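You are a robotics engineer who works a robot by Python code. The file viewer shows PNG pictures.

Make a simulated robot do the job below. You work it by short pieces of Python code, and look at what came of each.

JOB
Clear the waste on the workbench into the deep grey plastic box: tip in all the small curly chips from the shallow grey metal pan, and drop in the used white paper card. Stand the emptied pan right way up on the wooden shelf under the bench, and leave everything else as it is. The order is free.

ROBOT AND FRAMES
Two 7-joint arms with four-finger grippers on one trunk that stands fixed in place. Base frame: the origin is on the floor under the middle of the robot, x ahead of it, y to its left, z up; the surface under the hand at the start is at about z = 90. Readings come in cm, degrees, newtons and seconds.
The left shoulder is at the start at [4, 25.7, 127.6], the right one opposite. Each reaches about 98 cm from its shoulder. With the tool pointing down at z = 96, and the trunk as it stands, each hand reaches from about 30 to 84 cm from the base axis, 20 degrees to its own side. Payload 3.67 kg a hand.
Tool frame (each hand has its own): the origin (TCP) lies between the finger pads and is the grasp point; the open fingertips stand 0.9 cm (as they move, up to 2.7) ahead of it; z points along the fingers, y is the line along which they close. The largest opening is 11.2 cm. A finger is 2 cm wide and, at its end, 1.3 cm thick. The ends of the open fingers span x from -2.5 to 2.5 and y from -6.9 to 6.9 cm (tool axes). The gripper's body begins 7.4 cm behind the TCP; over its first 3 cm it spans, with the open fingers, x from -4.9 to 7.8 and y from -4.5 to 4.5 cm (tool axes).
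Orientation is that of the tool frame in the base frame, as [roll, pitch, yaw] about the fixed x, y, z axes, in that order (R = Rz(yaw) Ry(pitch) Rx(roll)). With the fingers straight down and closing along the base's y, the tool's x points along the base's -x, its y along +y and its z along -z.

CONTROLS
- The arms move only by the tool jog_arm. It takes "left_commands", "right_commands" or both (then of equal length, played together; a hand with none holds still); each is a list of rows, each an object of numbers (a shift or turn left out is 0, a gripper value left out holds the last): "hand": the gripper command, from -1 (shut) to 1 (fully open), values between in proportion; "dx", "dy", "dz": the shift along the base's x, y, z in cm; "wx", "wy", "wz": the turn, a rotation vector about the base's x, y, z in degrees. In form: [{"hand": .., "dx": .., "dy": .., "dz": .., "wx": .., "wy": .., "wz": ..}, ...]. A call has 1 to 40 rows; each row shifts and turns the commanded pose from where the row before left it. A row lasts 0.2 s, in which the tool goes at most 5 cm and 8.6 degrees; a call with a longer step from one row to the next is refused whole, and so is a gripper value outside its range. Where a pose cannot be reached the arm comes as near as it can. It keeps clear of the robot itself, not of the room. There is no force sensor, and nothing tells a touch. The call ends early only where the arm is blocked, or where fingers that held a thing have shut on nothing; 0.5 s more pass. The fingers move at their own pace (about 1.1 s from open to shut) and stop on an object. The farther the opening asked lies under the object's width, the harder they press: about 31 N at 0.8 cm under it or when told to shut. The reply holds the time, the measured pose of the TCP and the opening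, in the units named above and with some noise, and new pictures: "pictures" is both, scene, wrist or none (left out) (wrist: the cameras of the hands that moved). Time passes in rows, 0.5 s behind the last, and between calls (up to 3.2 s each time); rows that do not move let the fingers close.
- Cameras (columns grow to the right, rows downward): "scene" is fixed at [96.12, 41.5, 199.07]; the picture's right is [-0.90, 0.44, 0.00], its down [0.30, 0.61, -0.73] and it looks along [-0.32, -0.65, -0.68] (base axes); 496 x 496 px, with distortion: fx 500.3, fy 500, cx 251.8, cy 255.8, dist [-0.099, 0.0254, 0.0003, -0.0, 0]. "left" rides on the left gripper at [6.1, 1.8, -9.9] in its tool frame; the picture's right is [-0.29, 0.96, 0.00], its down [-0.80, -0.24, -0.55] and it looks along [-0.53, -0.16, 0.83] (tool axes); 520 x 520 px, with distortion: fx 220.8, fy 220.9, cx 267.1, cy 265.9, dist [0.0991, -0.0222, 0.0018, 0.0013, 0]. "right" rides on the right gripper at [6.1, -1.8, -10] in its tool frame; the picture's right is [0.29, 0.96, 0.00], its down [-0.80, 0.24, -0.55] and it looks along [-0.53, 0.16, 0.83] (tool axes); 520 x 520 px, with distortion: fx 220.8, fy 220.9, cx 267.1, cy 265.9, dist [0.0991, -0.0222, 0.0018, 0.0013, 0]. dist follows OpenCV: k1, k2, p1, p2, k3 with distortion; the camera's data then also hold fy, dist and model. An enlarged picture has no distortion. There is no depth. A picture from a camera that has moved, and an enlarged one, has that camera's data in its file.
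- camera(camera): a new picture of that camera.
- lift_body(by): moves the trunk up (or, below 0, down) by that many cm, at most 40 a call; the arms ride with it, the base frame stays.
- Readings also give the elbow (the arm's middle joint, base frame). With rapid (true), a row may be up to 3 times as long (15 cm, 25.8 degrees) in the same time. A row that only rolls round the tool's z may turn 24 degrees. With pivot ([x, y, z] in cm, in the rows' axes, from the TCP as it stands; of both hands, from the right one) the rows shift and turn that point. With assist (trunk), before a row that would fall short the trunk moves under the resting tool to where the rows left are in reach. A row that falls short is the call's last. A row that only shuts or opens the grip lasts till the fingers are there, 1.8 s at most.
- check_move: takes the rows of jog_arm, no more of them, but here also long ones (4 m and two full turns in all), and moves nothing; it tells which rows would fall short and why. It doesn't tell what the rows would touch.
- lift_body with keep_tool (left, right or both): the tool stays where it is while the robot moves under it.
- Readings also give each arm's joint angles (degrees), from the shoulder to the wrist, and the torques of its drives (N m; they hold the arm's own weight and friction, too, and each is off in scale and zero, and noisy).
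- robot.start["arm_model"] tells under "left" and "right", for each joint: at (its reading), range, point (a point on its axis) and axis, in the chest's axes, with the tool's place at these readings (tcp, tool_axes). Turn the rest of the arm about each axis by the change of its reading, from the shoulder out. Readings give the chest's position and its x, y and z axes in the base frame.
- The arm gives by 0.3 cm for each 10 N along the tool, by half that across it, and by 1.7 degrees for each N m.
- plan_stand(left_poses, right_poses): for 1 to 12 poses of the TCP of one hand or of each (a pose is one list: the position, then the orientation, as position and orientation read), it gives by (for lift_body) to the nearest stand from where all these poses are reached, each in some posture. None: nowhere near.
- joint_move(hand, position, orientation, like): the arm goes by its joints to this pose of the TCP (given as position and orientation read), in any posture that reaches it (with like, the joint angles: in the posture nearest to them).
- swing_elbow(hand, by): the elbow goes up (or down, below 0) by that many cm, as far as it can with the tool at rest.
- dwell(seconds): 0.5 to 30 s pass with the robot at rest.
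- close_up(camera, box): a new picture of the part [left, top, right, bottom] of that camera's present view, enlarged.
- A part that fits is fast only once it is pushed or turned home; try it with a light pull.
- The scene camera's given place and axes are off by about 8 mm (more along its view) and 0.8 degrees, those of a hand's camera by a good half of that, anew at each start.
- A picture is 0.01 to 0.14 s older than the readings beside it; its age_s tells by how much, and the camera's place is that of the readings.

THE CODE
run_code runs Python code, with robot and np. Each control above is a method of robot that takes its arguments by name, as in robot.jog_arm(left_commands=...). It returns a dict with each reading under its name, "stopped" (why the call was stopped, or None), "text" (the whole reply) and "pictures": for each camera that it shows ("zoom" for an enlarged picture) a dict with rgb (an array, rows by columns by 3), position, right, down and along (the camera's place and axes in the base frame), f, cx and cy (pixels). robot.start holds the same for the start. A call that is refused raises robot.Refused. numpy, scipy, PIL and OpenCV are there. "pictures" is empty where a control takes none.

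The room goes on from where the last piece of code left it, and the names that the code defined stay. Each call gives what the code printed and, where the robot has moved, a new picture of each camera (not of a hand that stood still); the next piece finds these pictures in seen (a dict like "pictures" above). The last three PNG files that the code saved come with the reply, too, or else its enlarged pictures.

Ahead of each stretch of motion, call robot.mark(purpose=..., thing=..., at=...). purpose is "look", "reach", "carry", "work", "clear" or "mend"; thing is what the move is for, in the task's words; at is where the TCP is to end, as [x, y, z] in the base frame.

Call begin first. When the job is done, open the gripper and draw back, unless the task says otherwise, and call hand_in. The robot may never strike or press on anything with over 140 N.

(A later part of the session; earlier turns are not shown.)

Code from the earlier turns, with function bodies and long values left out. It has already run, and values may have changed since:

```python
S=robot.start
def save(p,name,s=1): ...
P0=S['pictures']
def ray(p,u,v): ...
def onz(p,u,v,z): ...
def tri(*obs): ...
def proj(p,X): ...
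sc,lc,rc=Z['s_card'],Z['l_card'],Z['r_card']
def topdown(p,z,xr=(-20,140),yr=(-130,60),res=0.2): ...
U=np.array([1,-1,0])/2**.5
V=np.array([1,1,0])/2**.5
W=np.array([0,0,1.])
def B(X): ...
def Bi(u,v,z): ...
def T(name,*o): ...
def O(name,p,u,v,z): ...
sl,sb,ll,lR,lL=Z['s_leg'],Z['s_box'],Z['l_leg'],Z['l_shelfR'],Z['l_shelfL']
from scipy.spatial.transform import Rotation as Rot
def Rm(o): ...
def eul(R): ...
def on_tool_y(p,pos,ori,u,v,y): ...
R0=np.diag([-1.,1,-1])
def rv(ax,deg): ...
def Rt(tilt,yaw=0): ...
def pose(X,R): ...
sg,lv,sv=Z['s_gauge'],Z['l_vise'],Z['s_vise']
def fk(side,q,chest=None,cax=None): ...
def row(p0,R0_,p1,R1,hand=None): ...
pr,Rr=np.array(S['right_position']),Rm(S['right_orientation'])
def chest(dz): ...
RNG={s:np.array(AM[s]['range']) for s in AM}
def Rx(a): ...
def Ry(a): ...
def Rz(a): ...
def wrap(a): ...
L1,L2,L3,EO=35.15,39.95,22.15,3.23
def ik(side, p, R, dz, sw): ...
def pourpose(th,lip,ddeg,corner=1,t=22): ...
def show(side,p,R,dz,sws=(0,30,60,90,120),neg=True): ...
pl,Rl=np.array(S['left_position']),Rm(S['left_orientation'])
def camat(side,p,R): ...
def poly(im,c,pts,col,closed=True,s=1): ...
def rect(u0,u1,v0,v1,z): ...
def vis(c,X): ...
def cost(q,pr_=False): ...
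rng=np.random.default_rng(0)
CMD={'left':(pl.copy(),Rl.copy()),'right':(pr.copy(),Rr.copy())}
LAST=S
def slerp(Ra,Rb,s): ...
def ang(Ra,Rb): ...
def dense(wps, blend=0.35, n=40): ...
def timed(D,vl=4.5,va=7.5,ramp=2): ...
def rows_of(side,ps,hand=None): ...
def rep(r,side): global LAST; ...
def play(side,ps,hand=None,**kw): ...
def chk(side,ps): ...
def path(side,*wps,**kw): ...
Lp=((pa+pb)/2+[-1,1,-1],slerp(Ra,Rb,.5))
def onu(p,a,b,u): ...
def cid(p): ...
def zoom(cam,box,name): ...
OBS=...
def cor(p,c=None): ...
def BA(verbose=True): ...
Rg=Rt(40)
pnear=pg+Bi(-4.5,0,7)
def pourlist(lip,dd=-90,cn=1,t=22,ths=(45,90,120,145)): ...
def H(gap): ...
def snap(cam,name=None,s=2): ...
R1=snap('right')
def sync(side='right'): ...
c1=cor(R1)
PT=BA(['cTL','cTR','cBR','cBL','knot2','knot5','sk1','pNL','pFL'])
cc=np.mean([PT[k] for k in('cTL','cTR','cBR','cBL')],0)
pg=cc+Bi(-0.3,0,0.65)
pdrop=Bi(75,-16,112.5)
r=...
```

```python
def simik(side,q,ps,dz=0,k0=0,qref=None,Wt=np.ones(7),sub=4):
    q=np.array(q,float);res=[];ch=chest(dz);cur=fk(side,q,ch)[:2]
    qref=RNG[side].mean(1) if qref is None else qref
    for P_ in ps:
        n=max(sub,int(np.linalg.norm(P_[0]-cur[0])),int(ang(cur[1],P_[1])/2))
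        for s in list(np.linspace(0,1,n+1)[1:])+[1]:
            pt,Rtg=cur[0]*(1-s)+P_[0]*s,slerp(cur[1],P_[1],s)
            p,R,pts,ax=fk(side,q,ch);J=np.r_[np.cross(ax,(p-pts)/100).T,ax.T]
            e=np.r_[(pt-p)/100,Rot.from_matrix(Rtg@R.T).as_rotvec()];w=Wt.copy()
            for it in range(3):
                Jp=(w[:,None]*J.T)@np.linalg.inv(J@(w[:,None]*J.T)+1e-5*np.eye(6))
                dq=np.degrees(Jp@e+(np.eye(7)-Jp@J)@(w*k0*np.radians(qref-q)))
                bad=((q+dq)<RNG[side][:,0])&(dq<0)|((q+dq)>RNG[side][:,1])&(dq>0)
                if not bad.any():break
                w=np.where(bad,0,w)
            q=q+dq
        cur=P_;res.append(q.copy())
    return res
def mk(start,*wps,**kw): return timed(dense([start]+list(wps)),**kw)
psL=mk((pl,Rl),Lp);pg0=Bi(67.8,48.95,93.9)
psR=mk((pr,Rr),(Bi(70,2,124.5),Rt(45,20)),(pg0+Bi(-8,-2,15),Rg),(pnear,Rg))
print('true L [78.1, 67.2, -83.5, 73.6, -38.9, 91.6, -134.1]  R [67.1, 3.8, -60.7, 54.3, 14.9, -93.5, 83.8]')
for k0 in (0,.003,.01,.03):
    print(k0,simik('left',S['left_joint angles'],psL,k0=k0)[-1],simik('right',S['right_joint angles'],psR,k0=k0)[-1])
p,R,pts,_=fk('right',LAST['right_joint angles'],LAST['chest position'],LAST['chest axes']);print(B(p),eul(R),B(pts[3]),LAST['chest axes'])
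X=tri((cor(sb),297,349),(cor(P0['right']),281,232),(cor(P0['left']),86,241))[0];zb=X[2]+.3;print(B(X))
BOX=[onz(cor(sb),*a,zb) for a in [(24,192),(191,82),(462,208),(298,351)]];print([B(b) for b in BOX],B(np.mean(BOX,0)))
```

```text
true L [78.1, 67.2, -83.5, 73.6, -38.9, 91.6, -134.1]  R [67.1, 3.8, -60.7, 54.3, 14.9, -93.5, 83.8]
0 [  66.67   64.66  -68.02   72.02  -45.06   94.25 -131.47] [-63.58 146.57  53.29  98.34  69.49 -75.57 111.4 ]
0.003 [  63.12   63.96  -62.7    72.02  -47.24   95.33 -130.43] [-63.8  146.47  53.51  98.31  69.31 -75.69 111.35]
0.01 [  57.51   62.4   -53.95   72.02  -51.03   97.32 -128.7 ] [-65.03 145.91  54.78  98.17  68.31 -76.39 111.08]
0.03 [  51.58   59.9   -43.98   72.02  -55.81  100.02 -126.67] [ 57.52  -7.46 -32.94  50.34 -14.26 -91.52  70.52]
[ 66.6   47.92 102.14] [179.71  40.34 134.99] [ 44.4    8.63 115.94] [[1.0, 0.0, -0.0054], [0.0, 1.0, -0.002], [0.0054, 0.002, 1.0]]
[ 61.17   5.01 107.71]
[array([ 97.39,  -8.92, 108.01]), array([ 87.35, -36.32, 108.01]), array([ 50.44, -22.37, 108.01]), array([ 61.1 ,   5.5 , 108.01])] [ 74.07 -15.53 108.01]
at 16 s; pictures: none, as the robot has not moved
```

```python
bc=np.mean(BOX,0);ba=(BOX[0]+BOX[1]-BOX[2]-BOX[3]);ba/=np.linalg.norm(ba);bb=np.cross(W,ba)
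def dbox(X,c,A,h): 
    d=np.abs((np.atleast_2d(X)-c)@A)-h;return np.linalg.norm(np.maximum(d,0),axis=1)+np.minimum(d.max(1),0)
UV=np.c_[U,V,W]
def uvbox(u0,u1,v0,v1,z0,z1): return (Bi((u0+u1)/2,(v0+v1)/2,(z0+z1)/2),UV,np.array([u1-u0,v1-v0,z1-z0])/2)
AB=np.c_[ba,bb,W];bm=np.array([bc[0],bc[1],99.])
OBST={'boxN':(bm-ba*18.8,AB,np.array([.9,14.9,9])),'boxF':(bm+ba*18.8,AB,np.array([.9,14.9,9])),'boxL':(bm+bb*14,AB,np.array([19.7,.9,9])),'boxR':(bm-bb*14,AB,np.array([19.7,.9,9])),
'top':uvbox(54,119,-72,80,86,90),'drawers':uvbox(55.5,119,-62,72,73.5,86),'gauge':uvbox(80,88,-59,-49,90,122.5),'garm':uvbox(70,86,-57,-50,105,113),'plate':uvbox(66,89,-62,-46,90,96),
'vise':uvbox(45,70,57,76,90,102.5),'bottles':uvbox(104,116,-42,3,90,118),'wall':uvbox(119,130,-150,150,0,250),'shelf':uvbox(60,112,-61,71,18,24.2),'leg':uvbox(60,66,70,75,0,86)}
def armpts(pts,p,R):
    A=[(np.linspace(pts[1],pts[3],8),5.5),(pts[3][None],7.5),(np.linspace(pts[3],pts[5],12),5.5),(pts[5][None],7),(np.linspace(pts[5],p-R[:,2]*11,4),5),((p+R@[6.5,-2,-11])[None],2.6),((p+R@[-5,0,-12])[None],3),(np.array([p+R@[a,0,b] for a in(-1.5,1.5) for b in (-4,0,1.5)]),1.6)]
    return A
def clear(A,skip=()):
    return min(((round(float(dbox(X,*o).min()-r_),1),k,i) for k,o in OBST.items() if k not in skip for i,(X,r_) in enumerate(A)))
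def clq(q,dz=0,skip=()):
    p,R,pts,_=fk('right',q,chest(dz));return clear(armpts(pts,p,R),skip)
def swscan(p,R,dz=0,sws=(10,20,30,40,50,60,70)):
    o=[]
    for sw in sws:
        for q,mg,e,w in ik('right',p,R,dz,sw):
            if q[5]<0 and q[1]<90 and q[1]>-90:o.append(f'{sw}:m{mg:.0f},c{clq(q,dz)[0]}{clq(q,dz)[1][:4]}')
    return ' '.join(o)
for t,y,z in ((40,0,113),(25,0,112),(15,0,111),(25,-22,112),(25,20,112),(25,0,109)):
    pd=Bi(75,-15,z);print(t,y,z,swscan(pd,Rt(t,y)))
    ps=path('right',(Bi(70,32,116),Rt(38)),(Bi(75,-12,118),Rt(t,y),(.3,.5)),(pd,Rt(t,y)))
    print('   ',chk('right',ps)[:100])
    for k0 in (0,.03):
        Q=simik('right',LAST['right_joint angles'],ps,k0=k0);print('   ',k0,Q[-1].round(0),B(fk('right',Q[-1])[2][3]),min(clq(q) for q in Q[3:]))
```

```text
40 0 113 10:m5,c-0.3boxN 20:m7,c-1.0boxN 30:m10,c0.6boxN 40:m14,c3.6boxN 50:m18,c6.4boxN 60:m18,c9.4boxN 70:m16,c9.4boxR
    every row is in reach
    0 [ 39. 124. -51. 126.  67. -51.  74.] [ 35.62 -43.47 142.76] (0.0, 'boxN', 1)
    0.03 [  -2.   37.   41.  126.   24. -105.   25.] [ 37.97 -30.49 100.85] (-5.2, 'boxN', 1)
25 0 112 10:m-8,c-2.5boxN 20:m-6,c-3.0boxN 30:m-2,c-0.1boxN 40:m3,c3.5boxN 50:m8,c6.8boxR 60:m15,c10.1boxR 70:m21,c10.4boxL
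    every row is in reach
    0 [ 36. 120. -45. 117.  87. -60.  58.] [ 38.18 -42.62 141.56] (0.1, 'boxN', 1)
    0.03 [  -1.   48.   38.  117.   38. -114.   32.] [ 41.7  -33.04 105.45] (-1.9, 'boxN', 1)
15 0 111 10:m-15,c-3.4boxN 20:m-12,c-3.6boxN 30:m-9,c-0.3boxN 40:m-3,c3.1boxR 50:m2,c6.7boxR 60:m9,c9.9boxR 70:m16,c10.2boxL
    every row is in reach
    0 [ -10.   61.   38.  110.   56. -112.   41.] [ 43.18 -37.57 111.96] (0.1, 'boxN', 1)
    0.03 [  -4.   57.   36.  110.   52. -115.   38.] [ 43.38 -35.74 109.88] (-1.0, 'boxN', 1)
25 -22 112 10:m-11,c-2.4boxN 20:m-10,c-3.0boxN 30:m-8,c-1.6boxN 40:m-4,c1.7boxN 50:m0,c5.4boxN 60:m6,c8.8boxR 70:m12,c10.8boxL
    every row is in reach
    0 [ 37. 112. -41. 115.  80. -76.  82.] [ 41.17 -42.12 138.04] (0.4, 'boxN', 1)
    0.03 [ 69. 104. -66. 115.  72. -86.  80.] [ 41.95 -43.29 131.02] (0.5, 'boxN', 1)
25 20 112 10:m-7,c-3.2boxN 20:m-3,c-2.0boxN 30:m1,c1.5boxN 40:m7,c4.9boxN 50:m14,c8.2boxN 60:m21,c9.8boxL 70:m16,c9.8boxL
    every row is in reach
    0 [ 40. 121. -51. 116.  96. -53.  31.] [ 36.65 -43.65 141.32] (0.1, 'boxN', 1)
    0.03 [   0.   44.   43.  116.   43. -113.   10.] [ 41.06 -31.84 103.98] (-5.2, 'boxN', 1)
25 0 109 10:m-4,c-2.7boxN 20:m-2,c-2.7boxN 30:m1,c-0.8boxN 40:m6,c2.3boxN 50:m11,c5.5boxN 60:m17,c8.3boxR 70:m23,c9.1boxR
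    every row is in reach
    0 [ 42. 115. -53. 117.  81. -61.  60.] [ 39.02 -43.46 138.45] (0.1, 'boxN', 1)
    0.03 [  -3.   44.   38.  117.   35. -112.   30.] [ 40.07 -32.43 103.59] (-2.0, 'boxN', 1)
at 16 s; pictures: scene
```

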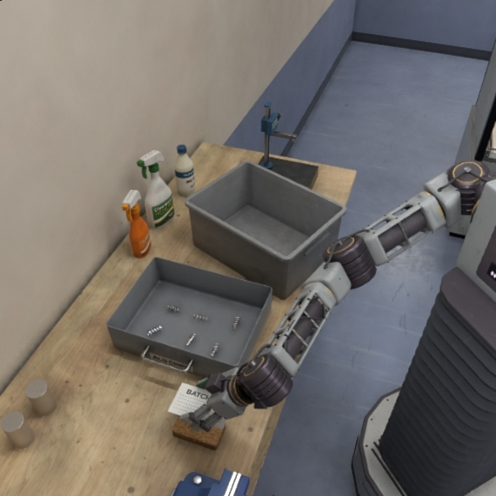

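```python
qa=[67.1, 3.8, -60.7, 54.3, 14.9, -93.5, 83.8];qb=[67.1, -1.4, -60.5, 34.8, 13.6, -78.7, 81.1];qc=[68.0, 4.6, -57.7, 50.8, 14.0, -90.3, 79.6]
for k0 in(0,.01,.03): print(k0,simik('right',qa,[fk('right',qb)[:2]],k0=k0)[-1],simik('right',qb,[fk('right',qc)[:2]],k0=k0)[-1])
def qsw(p,R,sw,dz=0): return [q for q,mg,e,w in ik('right',p,R,dz,sw) if q[5]<0 and abs(q[1])<90][0]
for sw in (52,70,85):
  q=qsw(*CMD['right'],sw);print('sw',sw,q.round(0),B(fk('right',q)[2][3]))
  for t,y,z,zz in ((15,0,111,122),(20,-15,110,118),(10,-15,110,120)):
    pd=Bi(75,-15,z)
    ps=path('right',(Bi(70,32,zz),Rt(32)),(Bi(75,-12,zz),Rt(t,y),(.3,.5)),(pd,Rt(t,y)))
    for k0 in (0,.01,.03):
        Q=simik('right',q,ps,k0=k0);print('   ',t,y,k0,Q[-1].round(0),B(fk('right',Q[-1])[2][3]).round(0),min(clq(q) for q in Q[3:]))
```

```text
0 [ 67.39  -1.24 -61.48  34.8   14.54 -78.63  81.39] [ 68.44   4.87 -58.74  50.8   15.03 -90.19  80.04]
0.01 [ 66.37  -1.83 -58.01  34.8   11.2  -78.86  80.36] [ 67.06   3.98 -55.43  50.8   11.74 -90.52  78.63]
0.03 [ 64.65  -3.03 -51.81  34.8    5.21 -79.13  78.49] [ 64.73   2.2  -49.58  50.8    5.81 -90.92  76.07]
sw 52 [ 68.   3. -56.  48.  13. -89.  79.] [ 43.84   8.98 116.1 ]
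    15 0 0 [ 50. 109. -52. 110.  89. -76.  51.] [ 41. -43. 135.] (4.1, 'boxN', 1)
    15 0 0.01 [ 44. 111. -48. 110.  91. -73.  51.] [ 41. -43. 136.] (4.0, 'boxN', 1)
    15 0 0.03 [ 41. 112. -46. 110.  92. -72.  51.] [ 41. -43. 137.] (4.0, 'boxN', 1)
    20 -15 0 [ 40. 111. -46. 113.  84. -73.  72.] [ 41. -42. 137.] (1.8, 'boxN', 1)
    20 -15 0.01 [ 37. 112. -44. 113.  85. -72.  72.] [ 41. -42. 138.] (1.4, 'boxN', 1)
    20 -15 0.03 [ 37. 112. -44. 113.  85. -71.  72.] [ 41. -42. 138.] (1.5, 'boxN', 1)
    10 -15 0 [ 47. 105. -49. 106.  90. -82.  65.] [ 43. -42. 134.] (3.3, 'boxN', 1)
    10 -15 0.01 [ 41. 107. -45. 106.  92. -80.  65.] [ 43. -42. 135.] (2.9, 'boxN', 1)
    10 -15 0.03 [ 38. 108. -43. 106.  93. -79.  65.] [ 43. -42. 136.] (3.5, 'boxN', 1)
sw 70 [ 75.   6. -73.  48.  29. -87.  85.] [ 45.68   8.52 119.41]
    15 0 0 [ 58. 107. -58. 110.  87. -79.  51.] [ 41. -44. 133.] (8.0, 'boxN', 1)
    15 0 0.01 [ 44. 111. -48. 110.  91. -73.  51.] [ 41. -43. 136.] (4.4, 'boxN', 1)
    15 0 0.03 [ 41. 112. -46. 110.  92. -72.  51.] [ 41. -43. 137.] (4.2, 'boxN', 1)
    20 -15 0 [ 57. 107. -58. 113.  79. -79.  71.] [ 41. -43. 133.] (6.4, 'boxL', 7)
    20 -15 0.01 [ 37. 112. -44. 113.  85. -72.  72.] [ 41. -42. 138.] (2.4, 'boxN', 1)
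    20 -15 0.03 [ 37. 112. -44. 113.  85. -71.  72.] [ 41. -42. 138.] (1.6, 'boxN', 1)
    10 -15 0 [ 55. 104. -55. 106.  89. -84.  65.] [ 43. -42. 132.] (7.5, 'boxN', 1)
    10 -15 0.01 [ 41. 107. -45. 106.  92. -80.  65.] [ 43. -42. 135.] (3.3, 'boxN', 1)
    10 -15 0.03 [ 38. 108. -43. 106.  93. -79.  65.] [ 43. -42. 136.] (2.9, 'boxN', 1)
sw 85 [ 81.   7. -87.  48.  43. -83.  90.] [ 46.46   8.55 122.49]
    15 0 0 [ 83. 104. -78. 110.  82. -85.  51.] [ 42. -44. 129.] (10.1, 'boxL', 7)
    15 0 0.01 [ 44. 111. -48. 110.  91. -73.  51.] [ 41. -43. 136.] (6.4, 'boxN', 1)
    15 0 0.03 [ 41. 112. -46. 110.  92. -72.  51.] [ 41. -43. 137.] (4.0, 'boxN', 1)
    20 -15 0 [ 81. 104. -78. 113.  75. -85.  70.] [ 42. -44. 129.] (6.4, 'boxL', 7)
    20 -15 0.01 [ 40. 111. -46. 113.  84. -73.  72.] [ 41. -42. 137.] (4.7, 'boxN', 1)
    20 -15 0.03 [ 37. 112. -44. 113.  85. -71.  72.] [ 41. -42. 138.] (1.3, 'boxN', 1)
    10 -15 0 [ 80. 101. -76. 106.  84. -89.  65.] [ 43. -42. 129.] (8.5, 'boxL', 7)
    10 -15 0.01 [ 41. 107. -45. 106.  92. -80.  65.] [ 43. -42. 135.] (5.7, 'boxN', 1)
    10 -15 0.03 [ 38. 108. -43. 106.  93. -79.  65.] [ 43. -42. 136.] (2.9, 'boxN', 1)
at 16 s; pictures: none, as the robot has not moved
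```

```python
def worst(ps,dz=0):
    w=[]
    for p,R in ps:
        cs=[clq(q,dz)[0] for sw in range(20,130,5) for q,mg,e,_ in ik('right',p,R,dz,sw) if q[5]<0 and mg>=-0.5]
        w.append(min(cs) if cs else None)
    return w
pdrop=Bi(74.5,-15,109);Rd=Rt(14,0)
psC=path('right',(Bi(68,34,123),Rt(24)),(Bi(74.5,-12,122),Rd,(.3,.5)),(pdrop,Rd))
tp=22;Rp_=Rt(tp);pp=Bi(81.6,34.7,98.4)
psB=mk(psC[-1],(Bi(75,-12,122),Rd,(.5,.3)),(Bi(78,22,119),Rt(18)),(pp+Bi(-1,0,8),Rp_))
print(len(psC),len(psB),worst(psC),worst(psB))
for k0 in (0,.003,.01):
    Q=simik('right',LAST['right_joint angles'],psC+psB,k0=k0);print(k0,Q[len(psC)-1].round(0),Q[-1].round(0),min(clq(q) for q in Q[3:len(psC)]),min(clq(q) for q in Q[len(psC):]))
print(chk('right',psC+psB[::2]+[psB[-1],(pp,Rp_)]))
```

```text
20 16 [8.3, 9.1, 7.7, 7.0, 6.6, 6.4, 8.0, 9.4, 9.1, 8.8, 8.4, 8.1, 8.6, 9.9, 10.8, 10.9, 11.2, 9.1, 6.4, 4.2] [6.4, 9.1, 11.2, 10.8, 8.9, 7.2, 6.3, 6.3, 5.0, 3.9, 3.0, 2.2, 3.1, 4.4, 5.7, 6.5]
0 [ 59. 107. -61. 110.  87. -77.  52.] [ 78.  23. -61.  46.  46. -89.  62.] (6.6, 'boxN', 1) (7.3, 'boxN', 1)
0.003 [ 54. 108. -58. 110.  88. -76.  52.] [ 75.  21. -53.  46.  38. -91.  60.] (6.7, 'boxN', 1) (6.0, 'boxN', 1)
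0.01 [ 48. 109. -53. 110.  90. -73.  52.] [ 72.  18. -42.  46.  28. -93.  57.] (6.4, 'boxN', 1) (4.4, 'boxN', 1)
every row is in reach
at 16 s; pictures: scene
```

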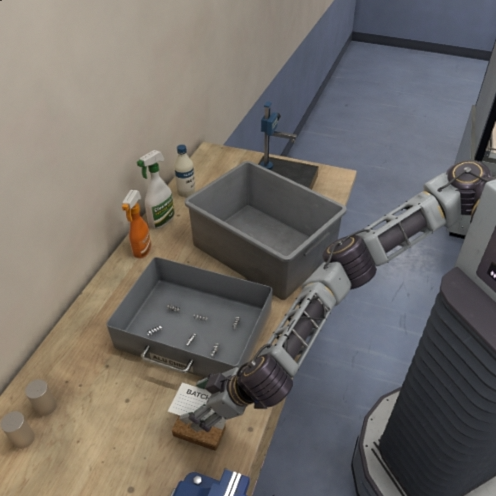

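```python
pdrop=Bi(74.5,-15,106.5);sync()
psC=path('right',(Bi(68,34,123),Rt(24)),(Bi(74.5,-12,122),Rd,(.3,.5)),(pdrop,Rd))
robot.mark(purpose='carry',thing='used white paper card',at=pdrop.tolist())
r=play('right',psC)
```

```text
t 20.9 stopped None | tcp [ 42.06 -63.43 106.6 ] uvz [ 74.59 -15.11 106.6 ] ori [179.9, 13.9, 134.7] gap 7.6
 err [ 0.09 -0.11  0.1 ] 0.3 q [69.2, 106.4, -72.2, 111.2, 83.6, -77.0, 52.4] elb [ 40.97 -43.78 130.66] chest [0.43, -0.16, 127.6] 
 tq [7.05, 7.43, 12.27, -1.69, -0.29, 0.16, 0.15]
at 21 s; pictures: scene, right
```

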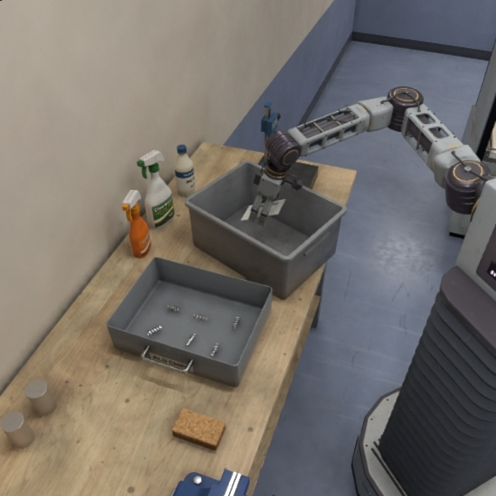

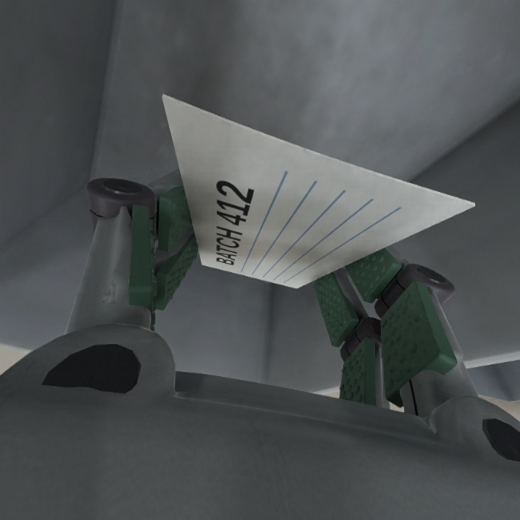

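```python
robot.mark(purpose='clear',thing='used white paper card',at=pdrop.tolist())
r=robot.jog_arm(right_commands=[{'hand':H(9.6)}]);rep(r,'right')
zoom('scene',[200,150,330,280],'s_drop')
PU,PV,PZ0,PZ1=17.7,26.6,-7.7,2.3
def panpts(p,Rp):
    c=[(-PU,0),(PU,0),(PU,-PV),(-PU,-PV),(-PU,0)];L=[]
    for a,b in zip(c[:-1],c[1:]):
        for s in np.linspace(0,1,16,endpoint=False):
            for z in np.linspace(PZ0,PZ1,4): L.append((a[0]+(b[0]-a[0])*s,a[1]+(b[1]-a[1])*s,z))
    for a in np.linspace(-PU,PU,12):
        for b in np.linspace(-PV,0,10):L.append((a,b,PZ0))
    L+=[(-6,4.2,-1),(6,4.2,-1)]
    return p+(np.array(L)@UV.T)@Rp.T
def segd(X,a,b):
    t=np.clip((X-a)@(b-a)/((b-a)@(b-a)),0,1);return np.linalg.norm(X-a-t[:,None]*(b-a),axis=1).min()
COL=(np.array([0,0,70.]),np.eye(3),np.array([19.,16,70]))
def report(ps,q,dz=0,k0=0.001,every=1,Rgr=None):
    Rgr=Rp_ if Rgr is None else Rgr
    Q=simik('right',q,ps,dz=dz,k0=k0)
    for i,(q,(p,R)) in enumerate(zip(Q,ps)):
        if i%every and i<len(ps)-1:continue
        pf,_,pts,_=fk('right',q,chest(dz));X=panpts(p,R@Rgr.T)
        base=np.maximum(np.hypot(X[:,0],X[:,1])-33,X[:,2]-31).min()
        print(i,B(p).round(0),q.round(0),'elb',B(pts[3]).round(0),'arm',clq(q,dz),'pan',clear([(X,0)])[:2],'pan-arm %.0f col %.0f err %.1f'%(min(segd(X,pts[1],pts[3]),segd(X,pts[3],pts[5]))-7,min(base,dbox(X,*COL).min()),np.linalg.norm(pf-p)))
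    return Q
def pourpose(th,lip,ddeg,corner=1):
    dl=corner*PU*U-PV*V;lipl=dl+PZ1*W;dl=dl/np.linalg.norm(dl)
    yaw=ddeg-np.degrees(np.arctan2(dl@V,dl@U))
    Rp=rv(W,yaw)@rv(np.cross(W,dl),th)
    return lip-Rp@lipl,Rp@Rp_
pp=Bi(81.7,34.7,97.6);qp=qsw(pp,Rp_,70)
from scipy.interpolate import PchipInterpolator as Pch
def pourD(keys,n=200,corner=1):
    keys=np.array(keys,float);f=Pch(np.arange(len(keys)),keys);return [pourpose(k[0],Bi(*k[1:4]),k[4],corner) for k in f(np.linspace(0,len(keys)-1,n))]
d0=np.degrees(np.arctan2(-PV,PU))
keys=[(0,99.4,8.1,99.9,d0),(0,97,9,113,d0),(4,91,5,123,d0-5),(25,80,-8,122,-78),(60,74,-15,117,-88),(95,73,-16,111,-92),(125,73,-14,110,-95),(145,73,-13,112,-95)]
psP=timed(pourD(keys));print(len(psP));Q=report(psP,qp,every=2)
```

```text
t 21.5 stopped None | tcp [ 41.97 -63.31 106.57] uvz [ 74.44 -15.09 106.57] ori [-180.0, 13.8, 134.9] gap 9.62
 err [-0.06 -0.09  0.07] 0.2 q [69.2, 106.4, -72.2, 111.3, 83.6, -77.0, 52.5] elb [ 40.97 -43.78 130.66] chest [0.43, -0.16, 127.6] 
 tq [7.54, 7.22, 12.21, -1.77, -0.2, 0.22, 0.17]
28
0 [82. 35. 99.] [ 76.  21. -68.  39.  49. -80.  62.] elb [ 51.   2. 121.] arm (5.5, 'top', 7) pan (1.4, 'top') pan-arm 11 col 40 err 0.0
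2 [ 80.  36. 106.] [ 80.  22. -66.  44.  50. -87.  63.] elb [ 52.   1. 123.] arm (9.4, 'boxN', 1) pan (3.8, 'boxL') pan-arm 9 col 39 err 0.0
4 [ 78.  35. 115.] [ 85.  24. -64.  50.  51. -96.  65.] elb [ 53.   0. 126.] arm (11.8, 'boxN', 1) pan (3.6, 'boxL') pan-arm 5 col 36 err 0.0
6 [ 76.  33. 123.] [  89.   27.  -60.   58.   53. -105.   71.] elb [ 53.  -2. 129.] arm (13.6, 'boxN', 1) pan (6.7, 'boxL') pan-arm 1 col 31 err 0.0
8 [ 74.  27. 129.] [  87.   37.  -51.   72.   59. -111.   85.] elb [ 55.  -8. 128.] arm (12.6, 'boxN', 1) pan (5.4, 'boxL') pan-arm 1 col 25 err 0.0
10 [ 74.  20. 135.] [  85.   46.  -40.   81.   66. -112.   94.] elb [ 56. -14. 128.] arm (12.2, 'boxN', 1) pan (5.0, 'boxL') pan-arm 2 col 22 err 0.0
12 [ 74.  13. 139.] [  79.   56.  -28.   89.   75. -109.  101.] elb [ 56. -20. 127.] arm (11.2, 'boxR', 1) pan (5.7, 'boxL') pan-arm 4 col 20 err 0.0
14 [ 73.   5. 143.] [ 67.  68. -13.  95.  87. -99. 104.] elb [ 54. -28. 125.] arm (10.4, 'boxR', 1) pan (6.2, 'boxL') pan-arm 9 col 19 err 0.0
16 [ 73.  -3. 144.] [ 34.  71.  25.  99.  94. -93. 104.] elb [ 50. -33. 121.] arm (9.0, 'boxR', 1) pan (5.8, 'boxL') pan-arm 11 col 19 err 0.0
18 [ 73. -11. 144.] [ 28.  56.  48. 101.  90. -99. 101.] elb [ 50. -30. 113.] arm (1.4, 'boxN', 1) pan (5.5, 'boxL') pan-arm 9 col 20 err 0.0
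20 [ 73. -19. 143.] [  28.   48.   63.  101.   92. -101.   99.] elb [ 49. -27. 109.] arm (-2.5, 'boxN', 1) pan (6.4, 'boxL') pan-arm 7 col 22 err 0.0
22 [ 72. -26. 140.] [  29.   40.   75.  100.   94. -101.   98.] elb [ 48. -24. 106.] arm (-4.4, 'boxN', 1) pan (7.6, 'boxL') pan-arm 7 col 24 err 0.0
24 [ 71. -32. 136.] [  31.   34.   86.   97.   98. -101.   96.] elb [ 47. -21. 104.] arm (-3.8, 'boxN', 1) pan (9.4, 'boxL') pan-arm 6 col 26 err 0.0
26 [ 71. -37. 133.] [  33.   31.   93.   93.  102. -101.   95.] elb [ 47. -19. 104.] arm (-3.3, 'boxN', 2) pan (10.0, 'boxR') pan-arm 6 col 28 err 0.0
27 [ 71. -38. 132.] [  34.   31.   94.   92.  103. -100.   96.] elb [ 47. -19. 104.] arm (-3.3, 'boxN', 2) pan (10.1, 'boxR') pan-arm 6 col 29 err 0.0
at 21 s; pictures: scene, right, s_drop.png
```

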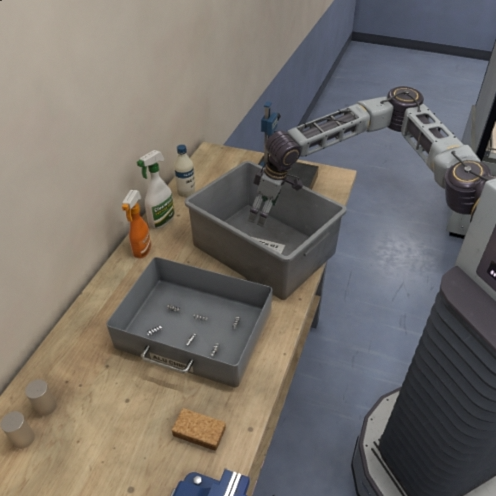

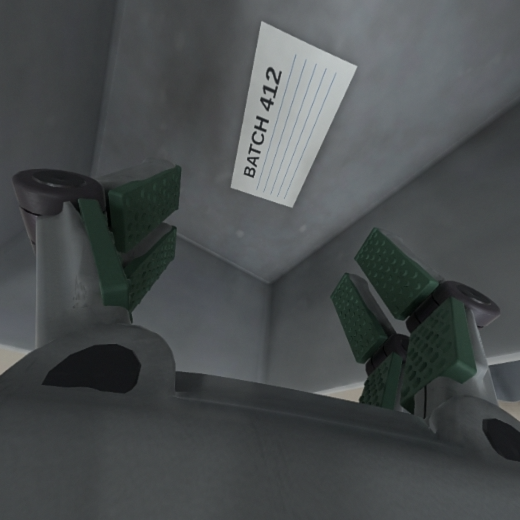

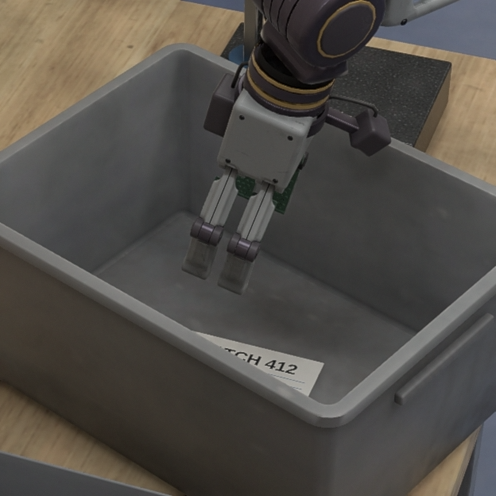

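```python
import time
def fkf(side,q,dz=0):
    sg=1 if side=='left' else -1;a=np.radians(q)
    sh=np.array([4.01,25.82 if sg>0 else -25.49,127.66+dz])
    A1=Ry(-a[0]);A2=A1@Rx(sg*a[1]);A3=A2@Rz(sg*a[2]);A4=A3@Ry(-a[3]);A5=A4@Rz(sg*a[4]);A6=A5@Ry(-a[5]);A7=A6@Rz(sg*a[6])
    e=sh+A3@[EO,0,-L1];w=e+A4@[-EO,0,-L2];R=A7@R0
    return w+R[:,2]*L3,R,np.array([sh,sh,sh,e,w,w,w]),np.array([[0,-1,0],sg*A1[:,0],sg*A2[:,2],-A3[:,1],sg*A4[:,2],-A5[:,1],sg*A6[:,2]])
def simik(side,q,ps,dz=0,k0=0,k1=0.05,mar=20,Wt=np.ones(7)):
    q=np.array(q,float);res=[];cur=fkf(side,q,dz)[:2];lo,hi=RNG[side].T;qref=(lo+hi)/2;I6=1e-5*np.eye(6)
    for P_ in ps:
        wv=Rot.from_matrix(P_[1]@cur[1].T).as_rotvec()
        n=max(3,int(np.linalg.norm(P_[0]-cur[0])),int(np.degrees(np.linalg.norm(wv))/2));ss=np.r_[np.linspace(0,1,n+1)[1:],1]
        RS=Rot.from_rotvec(ss[:,None]*wv).as_matrix()
        for s,Rs in zip(ss,RS):
            pt,Rtg=cur[0]*(1-s)+P_[0]*s,Rs@cur[1]
            p,R,pts,ax=fkf(side,q,dz);J=np.r_[np.cross(ax,(p-pts)/100).T,ax.T];E=Rtg@R.T
            e=np.r_[(pt-p)/100,(E[2,1]-E[1,2])/2,(E[0,2]-E[2,0])/2,(E[1,0]-E[0,1])/2];w=Wt.copy()
            g=k0*(qref-q)+k1*(np.maximum(lo+mar-q,0)-np.maximum(q-hi+mar,0))
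            for it in range(3):
                Jp=(w[:,None]*J.T)@np.linalg.inv(J@(w[:,None]*J.T)+I6);gg=w*np.radians(g)
                dq=np.degrees(Jp@(e-J@gg)+gg)
                bad=((q+dq)<lo)&(dq<0)|((q+dq)>hi)&(dq>0)
                if not bad.any():break
                w=np.where(bad,0,w)
            q=q+dq
        cur=P_;res.append(q.copy())
    return res
print('true L [78.1, 67.2, -83.5]  R [67.1, 3.8, -60.7]  C [69.2, 106.4, -72.2] b -60.5 c -57.7')
t0=time.time()
for k0 in (0,.003):
 for k1,mar in ((0,20),(.05,20),(.2,20),(.02,40),(.05,40),(.5,10)):
  for Wt in (np.ones(7),np.array([.4,.4,.4,1,1,1,1])):
    kw=dict(k0=k0,k1=k1,mar=mar,Wt=Wt)
    print(k0,k1,mar,Wt[0],simik('left',S['left_joint angles'],psL,**kw)[-1][:3].round(0),simik('right',S['right_joint angles'],psR,**kw)[-1][:3].round(0),simik('right',qc,psC,**kw)[-1][:3].round(0),simik('right',qa,[fk('right',qb)[:2]],**kw)[-1][2].round(1),simik('right',qb,[fk('right',qc)[:2]],**kw)[-1][2].round(1))
print(time.time()-t0)
```

```text
true L [78.1, 67.2, -83.5]  R [67.1, 3.8, -60.7]  C [69.2, 106.4, -72.2] b -60.5 c -57.7
0 0 20 1.0 [ 67.  65. -68.] [-64. 147.  53.] [ 57. 107. -63.] -61.5 -58.7
0 0 20 0.4 [ 74.  66. -78.] [-61. 145.  52.] [ 58. 107. -64.] -61.6 -58.7
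0 0.05 20 1.0 [ 71.  65. -74.] [-65. 146.  55.] [ 61. 106. -66.] -61.5 -58.7
0 0.05 20 0.4 [ 76.  66. -81.] [-64. 146.  54.] [ 60. 107. -65.] -61.6 -58.7
0 0.2 20 1.0 [ 79.  66. -86.] [-64. 147.  53.] [ 74. 105. -77.] -61.5 -58.7
0 0.2 20 0.4 [ 80.  66. -88.] [-65. 146.  54.] [ 66. 106. -70.] -61.6 -58.7
0 0.02 40 1.0 [ 73.  65. -77.] [-66. 146.  55.] [ 60. 106. -66.] -61.8 -59.0
0 0.02 40 0.4 [ 76.  66. -82.] [-64. 146.  54.] [ 60. 107. -65.] -61.8 -58.9
0 0.05 40 1.0 [ 80.  66. -87.] [-66. 146.  55.] [ 65. 106. -70.] -62.3 -59.5
0 0.05 40 0.4 [ 80.  66. -87.] [-61. 145.  52.] [ 62. 106. -67.] -62.0 -59.2
0 0.5 10 1.0 [ 75.  66. -80.] [-65. 146.  55.] [ 73. 105. -76.] -61.5 -58.7
0 0.5 10 0.4 [ 79.  66. -85.] [-64. 146.  54.] [ 66. 106. -70.] -61.6 -58.7
0.003 0 20 1.0 [ 63.  64. -63.] [-64. 147.  53.] [ 53. 108. -60.] -60.4 -57.7
0.003 0 20 0.4 [ 72.  65. -76.] [-65. 146.  55.] [ 56. 107. -62.] -61.0 -58.1
0.003 0.05 20 1.0 [ 67.  65. -68.] [-66. 146.  55.] [ 56. 107. -63.] -60.4 -57.7
0.003 0.05 20 0.4 [ 74.  66. -78.] [-64. 146.  54.] [ 58. 107. -64.] -61.0 -58.1
0.003 0.2 20 1.0 [ 73.  65. -78.] [-63. 147.  53.] [ 67. 106. -71.] -60.4 -57.7
0.003 0.2 20 0.4 [ 78.  66. -84.] [-65. 146.  55.] [ 64. 106. -68.] -61.0 -58.1
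0.003 0.02 40 1.0 [ 68.  65. -70.] [-66. 146.  56.] [ 55. 107. -62.] -60.8 -58.0
0.003 0.02 40 0.4 [ 74.  66. -79.] [-64. 146.  54.] [ 57. 107. -63.] -61.1 -58.3
0.003 0.05 40 1.0 [ 74.  66. -79.] [-65. 146.  55.] [ 60. 107. -65.] -61.3 -58.5
0.003 0.05 40 0.4 [ 78.  66. -84.] [-63. 147.  53.] [ 60. 107. -65.] -61.4 -58.6
0.003 0.5 10 1.0 [ 70.  65. -72.] [-65. 146.  55.] [ 66. 106. -70.] -60.4 -57.7
0.003 0.5 10 0.4 [ 76.  66. -82.] [-64. 146.  54.] [ 64. 106. -68.] -61.0 -58.1
0.7792840003967285
at 21 s; pictures: none, as the robot has not moved
```

```python
ENS=[dict(k0=.003,k1=.25),dict(k0=0,k1=.25),dict(k0=.01,k1=.15),dict(k0=.003,k1=.25,Wt=np.array([.4,.4,.4,1,1,1,1]))]
PL=(panpts(np.zeros(3),np.eye(3)))
def armarr(q,dz):
    p,R,pts,_=fkf('right',q,dz);A=armpts(pts,p,R);return np.vstack([a for a,_ in A]),np.concatenate([[r_]*len(a) for a,r_ in A]),p,pts,R
def evalp(ps,q0_,dz,ens=ENS,skip0=0):
    XP=[p+PL@(R@Rp_.T).T for p,R in ps];XA=np.vstack(XP[skip0:])
    pc=min((round(dbox(XA,*o).min(),1),k) for k,o in list(OBST.items())+[('col',COL)]);out=[]
    for kw in ens:
        Q=simik('right',q0_,ps,dz=dz,**kw);AA=[armarr(q,dz) for q in Q]
        X=np.vstack([a[0] for a in AA]);r_=np.concatenate([a[1] for a in AA])
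        ac=min((round((dbox(X,*o)-r_).min(),1),k) for k,o in OBST.items())
        pa=min(min(segd(x,a[3][1],a[3][3]),segd(x,a[3][3],a[3][5]))-7 for x,a in zip(XP,AA))
        er=max(np.linalg.norm(a[2]-p[0])+ang(a[4],p[1])/3 for a,p in zip(AA,ps));Q=np.array(Q)
        mg=np.minimum(Q-RNG['right'][:,0],RNG['right'][:,1]-Q).min();jump=np.abs(np.diff(Q,axis=0)).max()
        out.append((ac,pa,er,mg,jump,Q[-1]))
    return pc,min(o[0] for o in out),round(min(o[1] for o in out),1),round(max(o[2] for o in out),1),round(min(o[3] for o in out)),round(max(o[4] for o in out)),[o[5].round(0) for o in out]
def pourpose(th,lip,ddeg,phi):
    cn=1 if phi>-90 else -1;lipl=cn*PU*U-PV*V+PZ1*W;dl=np.cos(np.radians(phi))*U+np.sin(np.radians(phi))*V
    Rp=rv(W,ddeg-phi)@rv(np.cross(W,dl),th);return lip-Rp@lipl,Rp@Rp_
def pourD(keys,phi,n=120):
    keys=np.array(keys,float);f=Pch(np.arange(len(keys)),keys);return [pourpose(k[0],Bi(*k[1:4]),k[4],phi) for k in f(np.linspace(0,len(keys)-1,n))]
def mkkeys(phi,d1_,d2_,dz):
    cn=1 if phi>-90 else -1;u0=81.7+cn*PU
    return [(0,u0,8.1,99.9+dz,phi),(0,u0-1,9,113+dz/3,phi),(6,u0*.8+74*.2,4,123,phi*.9+d1_*.1),(28,u0*.3+74*.7,-8,122,phi*.4+d1_*.6),(60,74,-15,117,d1_),(95,74,-16,111,(d1_+d2_)/2),(122,74,-14,110,d2_),(145,74,-13,112,d2_)]
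t0=time.time()
for dz in (11,):
  qq=qsw(pp,Rp_,70)
  for phi in (-50,-65,-115,-130):
    for d1_,d2_ in ((-70,-70),(-90,-90),(-80,-110),(-110,-110),(-100,-130),(-130,-130),(-130,-150),(-130,-100)):
        ps=timed(pourD(mkkeys(phi,d1_,d2_,dz),phi));e=evalp(ps,qq,dz);print(dz,phi,d1_,d2_,len(ps),*[str(x).replace('np.float64','') for x in e[:6]],e[6][0],e[6][2][:3])
print(time.time()-t0)
```

```text
11 -50 -70 -70 26 ((3.5), 'boxL') ((-9.5), 'gauge') -6.9 8.9 0 29 [ 167.  130. -120.   56.  163.  -99.   71.] [25. 65. 33.]
11 -50 -90 -90 26 ((3.7), 'boxL') ((-1.7), 'garm') 2.2 0.0 1 20 [ 163.  138. -111.   66.  158.  -85.   63.] [18. 36. 88.]
11 -50 -80 -110 27 ((3.6), 'boxL') ((1.9), 'garm') 2.0 10.1 1 15 [ 160.  145. -103.   77.  153.  -69.   59.] [22. 17. 99.]
11 -50 -110 -110 28 ((3.8), 'boxL') ((0.6), 'boxN') 3.8 9.9 1 23 [ 161.  146. -102.   77.  152.  -69.   59.] [ 25.  18. 100.]
11 -50 -100 -130 28 ((3.7), 'boxL') ((1.4), 'boxN') -4.8 27.3 2 18 [ 141.  145. -100.  118.  145.  -14.   70.] [ 26.  -2. 106.]
11 -50 -130 -130 30 ((3.9), 'boxL') ((0.6), 'boxN') -6.2 26.9 0 49 [ 125.  146. -116.  140.  106.   24.  101.] [ 30.  -0. 107.]
11 -50 -130 -150 30 ((3.9), 'boxL') ((0.7), 'boxN') -2.1 32.1 0 32 [151. 146. -96. 139.  30. -28. 169.] [ 54. -17. 122.]
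11 -50 -130 -100 31 ((3.9), 'boxL') ((0.3), 'boxN') 3.7 1.3 0 26 [ 154.  147. -108.   80.  162.  -73.   57.] [23. 26. 96.]
11 -65 -70 -70 27 ((3.4), 'boxL') ((-2.8), 'garm') -3.3 0.4 0 22 [ 170.  131. -117.   52.  163.  -99.   59.] [12. 44. 78.]
11 -65 -90 -90 26 ((3.5), 'boxL') ((-0.2), 'garm') 2.6 4.2 0 19 [ 157.  147. -106.   78.  163.  -79.   51.] [16. 22. 94.]
11 -65 -80 -110 27 ((3.5), 'boxL') ((3.4), 'boxN') 2.7 19.9 2 24 [ 163.  145. -100.   80.  151.  -65.   48.] [ 20.   3. 102.]
11 -65 -110 -110 27 ((3.7), 'boxL') ((2.7), 'boxN') 4.0 22.6 1 19 [164. 146. -93.  95. 134. -57.  68.] [ 22.   4. 104.]
11 -65 -100 -130 27 ((3.6), 'boxL') ((3.1), 'boxN') -4.1 31.5 0 64 [ 143.  146. -102.  134.   62.   -4.  136.] [ 22. -20. 106.]
11 -65 -130 -130 28 ((3.8), 'boxL') ((3.1), 'boxN') -6.1 31.7 0 103 [ 74. 146. -90. 143. 108.  32. 114.] [ 19. -21. 104.]
11 -65 -130 -150 29 ((3.8), 'boxL') ((3.2), 'boxN') -3.5 36.0 1 41 [ 168.  140. -115.  143.    4.  -38.  168.] [-56. -14.  38.]
11 -65 -130 -100 29 ((3.8), 'boxL') ((0.9), 'garm') 2.8 17.2 -6 40 [176. 146. -95.  87. 126. -74.  73.] [ 20.  13. 100.]
11 -115 -70 -70 27 ((1.5), 'bottles') ((-3.4), 'gauge') 2.4 14.3 -3 29 [ 170.  150. -111.   79.  164.  -78.   17.] [31. 45. 75.]
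11 -115 -90 -90 26 ((1.4), 'bottles') ((-3.5), 'garm') 6.4 7.7 -2 22 [ 169.  146. -106.   73.  164.  -73.    5.] [26. 25. 89.]
11 -115 -80 -110 27 ((3.7), 'bottles') ((-5.5), 'garm') 7.4 14.0 -10 23 [ 177.  147. -108.   69.  163.  -66.  -14.] [24.  9. 95.]
11 -115 -110 -110 26 ((-0.7), 'bottles') ((-5.3), 'garm') 7.6 13.1 -9 23 [ 177.  146. -108.   68.  163.  -67.  -14.] [23.  9. 94.]
11 -115 -100 -130 27 ((-0.5), 'bottles') ((3.0), 'boxN') -2.8 27.5 -7 22 [177. 147. -99.  92. 147. -38. -10.] [24. -9. 98.]
11 -115 -130 -130 27 ((-0.7), 'bottles') ((3.6), 'boxN') 7.7 11.6 0 83 [  89.  139. -129.  118.   80.   95.   82.] [20. -9. 95.]
11 -115 -130 -150 28 ((-0.6), 'bottles') ((3.0), 'boxN') -3.1 36.5 0 36 [ 164.  147. -104.  135.  -19.  -16.  147.] [ -1. -22.  76.]
11 -115 -130 -100 28 ((-0.7), 'bottles') ((-0.8), 'boxN') 7.7 0.0 14 26 [ 112.  128. -130.   85.   62.   85.  127.] [22. 17. 90.]
11 -130 -70 -70 28 ((3.7), 'boxL') ((-3.6), 'garm') 3.5 14.4 -12 44 [ 169.  159. -105.   88.  163.  -78.    8.] [24. 32. 83.]
11 -130 -90 -90 26 ((3.8), 'boxL') ((-6.9), 'garm') 7.5 9.9 -13 35 [ 181.  147. -107.   65.  162.  -80.  -11.] [ 183.  146. -107.]
11 -130 -80 -110 28 ((3.7), 'boxL') ((-6.1), 'garm') 5.8 21.7 -17 31 [ 179.  147. -105.   68.  164.  -71.  -27.] [24. -2. 97.]
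11 -130 -110 -110 26 ((1.3), 'bottles') ((-6.1), 'garm') 5.3 22.4 -19 30 [ 186.  145. -105.   62.  158.  -74.  -27.] [ 188.  145. -104.]
11 -130 -100 -130 27 ((2.7), 'bottles') ((9.2), 'boxN') -4.3 36.8 -6 183 [ 162.  146. -107.  134.  -25.   -6.  150.] [ 176.  146. -120.]
11 -130 -130 -130 26 ((0.1), 'bottles') ((9.4), 'boxN') -5.3 37.7 -6 24 [ 176.  147. -115.  125.  -17.    3.  137.] [ 176.  147. -115.]
11 -130 -130 -150 27 ((0.3), 'bottles') ((12.4), 'boxN') -4.8 28.2 0 24 [ 154.  146. -144.  144.  -89.  -50.  171.] [ 157.  147. -144.]
11 -130 -130 -100 27 ((0.1), 'bottles') ((6.3), 'garm') 7.6 0.0 0 22 [ 116.  143. -129.   99.   54.   84.  112.] [ 117.  143. -128.]
3.470027208328247
at 21 s; pictures: none, as the robot has not moved
```

```python
def setgrasp(side,t):
    global GS,Rp_,pp,PL
    GS=side;Rp_=Rt(t);L=panpts(np.zeros(3),np.eye(3))@UV
    if side=='R':
        L[:,1]+=PV;pp=Bi(81.4,8.3,97.6)
    else: pp=Bi(81.7,34.7,97.6)
    PL=L@UV.T
def liploc(phi): return np.sign(np.cos(np.radians(phi)))*PU*U+(PV if GS=='R' else -PV)*V+PZ1*W
def pourpose(th,lip,ddeg,phi):
    dl=np.cos(np.radians(phi))*U+np.sin(np.radians(phi))*V
    Rp=rv(W,ddeg-phi)@rv(np.cross(W,dl),th);return lip-Rp@liploc(phi),Rp@Rp_
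def fmt(e): return ' '.join(str(x).replace('np.float64','') for x in e[:6])
def mkkeysR(phi,d1_,d2_,dz):
    l=B(pp+liploc(phi));dv=np.array([np.cos(np.radians(d2_)),np.sin(np.radians(d2_))]);c=np.array([74,-15.5])
    return [(0,l[0],l[1],l[2]+dz,phi),(0,l[0],l[1],114+dz/3,phi),(6,*(l[:2]*.85+c*.15),123,phi*.9+d1_*.1),(28,*(l[:2]*.4+c*.6),122,phi*.4+d1_*.6),(60,*(l[:2]*.1+c*.9),117,d1_),(95,*c,111,(d1_+d2_)/2),(122,*(c-dv*1.5),110,d2_),(145,*(c-dv*2.5),112,d2_)]
for t in (0,20):
  setgrasp('R',t);qq=qsw(pp,Rp_,70);print(qq)
  for dz in (0,):
   for phi in (60,120):
    for d1_,d2_ in ((70,70),(90,90),(90,110),(110,110),(110,130),(130,130)):
        ps=timed(pourD(mkkeysR(phi,d1_,d2_,dz),phi));e=evalp(ps,qq,dz,skip0=2);print(t,dz,phi,d1_,d2_,len(ps),fmt(e),e[6][0],e[6][2][:3])
```

```text
[ 57.4   55.97 -50.13  69.59  69.35 -94.58  51.54]
0 0 60 70 70 30 ((2.5), 'boxL') ((-10.5), 'drawers') -6.7 81.1 -22 95 [  72.   58. -138.   31.    6. -114.  -26.] [ 151.   22. -143.]
0 0 60 90 90 31 ((2.6), 'boxL') ((2.4), 'boxR') -6.8 41.9 -44 44 [ 126.   17. -146.   33.  -11. -115.  -75.] [  90.   16. -179.]
0 0 60 90 110 31 ((2.5), 'boxL') ((2.4), 'boxR') -7.0 28.9 0 23 [ 110.   32. -145.   47.  -10. -114.  -40.] [ 110.   33. -144.]
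0 0 60 110 110 32 ((2.6), 'boxL') ((2.4), 'boxR') -6.8 28.7 0 20 [ 100.   25. -145.   34.   -4. -115.  -38.] [ 100.   24. -145.]
0 0 60 110 130 32 ((2.5), 'boxL') ((2.4), 'boxR') -6.8 19.7 0 45 [ 130.  100. -141.  137.  -75. -115.  -68.] [ 135.  100. -146.]
0 0 60 130 130 33 ((2.5), 'boxL') ((-2.0), 'boxN') -6.8 26.4 -14 143 [  18.   59.  -31.  125.  -98. -109.  -79.] [ 129.  100. -139.]
0 0 120 70 70 32 ((2.3), 'bottles') ((2.4), 'boxR') -5.0 79.2 0 25 [ 159.   61. -143.   32.  -55. -114.   -5.] [ 159.   57. -143.]
0 0 120 90 90 31 ((1.2), 'bottles') ((2.4), 'boxR') -5.7 26.3 -234 239 [  99.   27. -144.   26.   -8. -115.    8.] [  75.   16. -312.]
0 0 120 90 110 31 ((1.4), 'bottles') ((2.4), 'boxR') -4.8 23.1 0 30 [  96.   22. -143.   29.   -5. -115.   22.] [ 101.   26. -143.]
0 0 120 110 110 30 ((2.1), 'bottles') ((2.4), 'boxR') -6.2 23.9 0 25 [ 105.   28. -147.   41.   -5. -115.   22.] [  95.   19. -146.]
0 0 120 110 130 31 ((2.1), 'bottles') ((2.4), 'boxR') -5.0 18.2 0 43 [ 136.   97. -145.  133.  -72. -114.   -6.] [ 136.   96. -146.]
0 0 120 130 130 30 ((1.7), 'bottles') ((-6.1), 'boxN') -3.5 36.4 0 227 [  16.   45.  -23.  118. -104.  -97.  -14.] [ 138.   84. -131.]
[ 43.91  60.49 -40.88  87.84  51.26 -86.23  61.59]
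20 0 60 70 70 30 ((2.5), 'boxL') ((0.5), 'boxR') -6.9 34.7 0 62 [ 117.   15. -146.   20.    3. -114.  -81.] [  83.   26. -100.]
20 0 60 90 90 31 ((2.6), 'boxL') ((0.5), 'boxR') -7.0 21.5 0 52 [  96.   16. -145.   25.   12. -115.  -51.] [  99.   21. -144.]
20 0 60 90 110 31 ((2.5), 'boxL') ((0.5), 'boxR') -6.8 23.9 0 54 [ 141.   96. -146.  131.  -56. -115.  -76.] [ 141.   96. -146.]
20 0 60 110 110 32 ((2.6), 'boxL') ((-5.6), 'boxN') -6.9 40.1 0 169 [ 134.   89. -132.  128.  -48. -115.  -78.] [ 135.   89. -132.]
20 0 60 110 130 32 ((2.5), 'boxL') ((-4.2), 'boxN') -6.9 32.7 0 220 [  2.  46. -15. 137. -88. -92. -83.] [  8.  56. -22.]
20 0 60 130 130 33 ((2.5), 'boxL') ((0.5), 'boxR') -6.6 19.8 0 68 [   1.  147.  -13.  136.   11. -114.  -15.] [  4. 142. -13.]
20 0 120 70 70 32 ((2.3), 'bottles') ((0.5), 'boxR') -4.6 34.7 0 70 [ 107.   13. -145.   19.   -7. -115.  -24.] [ 109.   13. -146.]
20 0 120 90 90 31 ((1.2), 'bottles') ((0.5), 'boxR') -5.5 16.3 0 56 [  97.   28. -146.   40.   -9. -115.    7.] [  97.   27. -146.]
20 0 120 90 110 31 ((1.4), 'bottles') ((-6.5), 'boxN') -6.7 49.3 0 202 [ -58.  104.   44.  116.  -60. -115.  -15.] [-28.  96.  12.]
20 0 120 110 110 30 ((2.1), 'bottles') ((-4.7), 'boxN') -5.0 47.5 0 214 [ 24.  53. -30. 108. -95. -92. -24.] [ 27.  56. -35.]
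20 0 120 110 130 31 ((2.1), 'bottles') ((0.5), 'boxR') -0.2 1.6 0 40 [  68.   80.  -90.  128.  -77. -112.  -10.] [ 61.  80. -83.]
20 0 120 130 130 30 ((1.7), 'bottles') ((0.5), 'boxR') 0.3 0.0 1 12 [  48.   79.  -69.  128.  -79. -109.  -11.] [ 30.  77. -50.]
at 21 s; pictures: none, as the robot has not moved
```

```python
import os;print(os.cpu_count())
setgrasp('L',22)
ENS2=[(60,dict(k0=.01,k1=.15)),(72,dict(k0=0,k1=.3)),(66,dict(k0=.003,k1=.25))]
Q0={sw:qsw(pp,Rp_,sw) for sw,_ in ENS2}
TH=[6,28,60,95,120,142]
def keysx(x):
    phi,dz=x[0],np.clip(x[1],0,11);l=B(pp+liploc(phi));K=[(0,l[0],l[1],l[2]+dz,phi),(0,l[0]+x[2],l[1]+x[3],113+dz/3,phi)]
    for i,th in enumerate(TH):K.append((th,*x[4+4*i:8+4*i]))
    return K,phi,dz
def costx(x,pr_=False):
    K,phi,dz=keysx(x);ps=timed(pourD(K,phi,50),ramp=0);J=len(ps)*.15+(x[1]-dz)**2
    J+=max(abs(abs(phi+90)-37)-13,0)**2
    for k in K[5:]:
        d=Bi(*k[1:4])-bc;dd=np.cos(np.radians(k[4]))*U+np.sin(np.radians(k[4]))*V;d=d+dd*(2 if k[0]>100 else 0)
        J+=(d@ba/4)**2+(d@bb/2)**2+max(k[3]-109,0)**2*.05
    for sw,kw in ENS2:
        e=evalp(ps,Q0[sw],dz,[kw],skip0=1)
        J+=max(3.6-e[0][0],0)**2+max(5.5-e[1][0],0)**2*.7+max(4-e[2],0)**2*.7+e[3]*5+max(6-e[4],0)*.5+max(e[5]-18,0)*.2
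        if pr_:print('  ',fmt(e),e[6][0])
    if pr_:print(round(J,1),phi,dz,len(ps));print(np.array(K).round(1))
    return J
def x0of(phi,a,b): return np.r_[phi,11,-1,1,np.array(mkkeys(phi,a,b,11))[2:,1:].ravel()]
SIG=np.r_[4,1,1,1,np.tile([2,2,1.5,6],3),np.tile([1.5,1,1.5,6],3)]
def es(x,tmax,sig=1.):
    t0=time.time();f=costx(x);n=0
    while time.time()-t0<tmax:
        y=x+sig*SIG*rng.normal(size=len(x))*(rng.random(len(x))<.25);g=costx(y);n+=1
        if g<f:x,f=y,g
    return x,f,n
SOL={}
for a in ((-50,-90,-90),(-115,-130,-100),(-115,-110,-125)):
    x,f,n=es(x0of(*a),25);SOL[a]=x;print(a,n);costx(x,True)
```

```text
2
(-50, -90, -90) 261
   ((3.7), 'boxL') ((3.3), 'boxN') 1.8 0.0 6 12 [ 13.  36.  94.  78. 116. -96.  87.]
   ((3.7), 'boxL') ((5.6), 'gauge') 6.2 0.0 2 20 [157. 143. -98.  78. 153. -78.  69.]
   ((3.7), 'boxL') ((5.6), 'gauge') 3.7 0.0 15 18 [  8.  36.  92.  78. 122. -93.  85.]
23.9 -50.934390655594164 10.909275463540443 28
[[  0.   99.4   8.1 110.8 -50.9]
 [  0.   98.   10.5 116.6 -50.9]
 [  6.  101.1   2.6 126.9 -53.7]
 [ 28.   82.1  -4.6 119.9 -83.9]
 [ 60.   78.8 -11.7 119.7 -78.7]
 [ 95.   74.2 -15.1 108.2 -79.3]
 [120.   71.  -15.  109.3 -84.5]
 [142.   73.  -18.2 116.4 -97.3]]
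(-115, -130, -100) 261
   ((3.9), 'boxL') ((5.1), 'boxN') 4.1 0.0 11 14 [ 16.  -8.  96. 116. 136. -74.  -6.]
   ((3.9), 'boxL') ((9.1), 'boxR') 7.6 0.0 1 17 [  87.  141. -129.  116.   69.  100.   82.]
   ((3.9), 'boxL') ((9.1), 'boxR') 6.0 0.0 0 18 [  89.  142. -129.  116.   68.   99.   83.]
12.1 -133.12663640600374 10.403164473019263 27
[[   0.    64.     8.1  110.3 -133.1]
 [   0.    60.6   13.6  116.5 -133.1]
 [   6.    66.5    2.4  126.2 -124.9]
 [  28.    67.3   -7.7  123.8 -105.7]
 [  60.    68.9  -13.5  115.3 -122.1]
 [  95.    75.6  -17.1  106.7 -107.7]
 [ 120.    76.8  -14.2  110.2 -120.7]
 [ 142.    71.4  -14.5  110.8 -111.9]]
(-115, -110, -125) 265
   ((3.6), 'bottles') ((2.7), 'boxN') 3.6 0.0 9 18 [ 12.  -9.  87. 119. 132. -58.  -9.]
   ((3.6), 'bottles') ((6.3), 'boxR') 8.1 0.0 11 17 [  72.  130. -120.  119.   88.  102.   79.]
   ((3.6), 'bottles') ((6.3), 'boxR') 6.0 0.0 10 18 [  78.  132. -123.  119.   85.   98.   79.]
13.0 -117.64443028314501 11.0 28
[[   0.    64.     8.1  110.9 -117.6]
 [   0.    65.     9.   116.7 -117.6]
 [   6.    62.4    5.1  123.  -120.8]
 [  28.    69.4  -15.6  127.3 -116.5]
 [  60.    77.3  -13.7  118.9 -109.7]
 [  95.    76.1  -14.6  111.  -132.6]
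 [ 120.    77.3  -13.9  108.6 -143.6]
 [ 142.    74.9  -11.5  112.2 -126.5]]
at 21 s; pictures: none, as the robot has not moved
```

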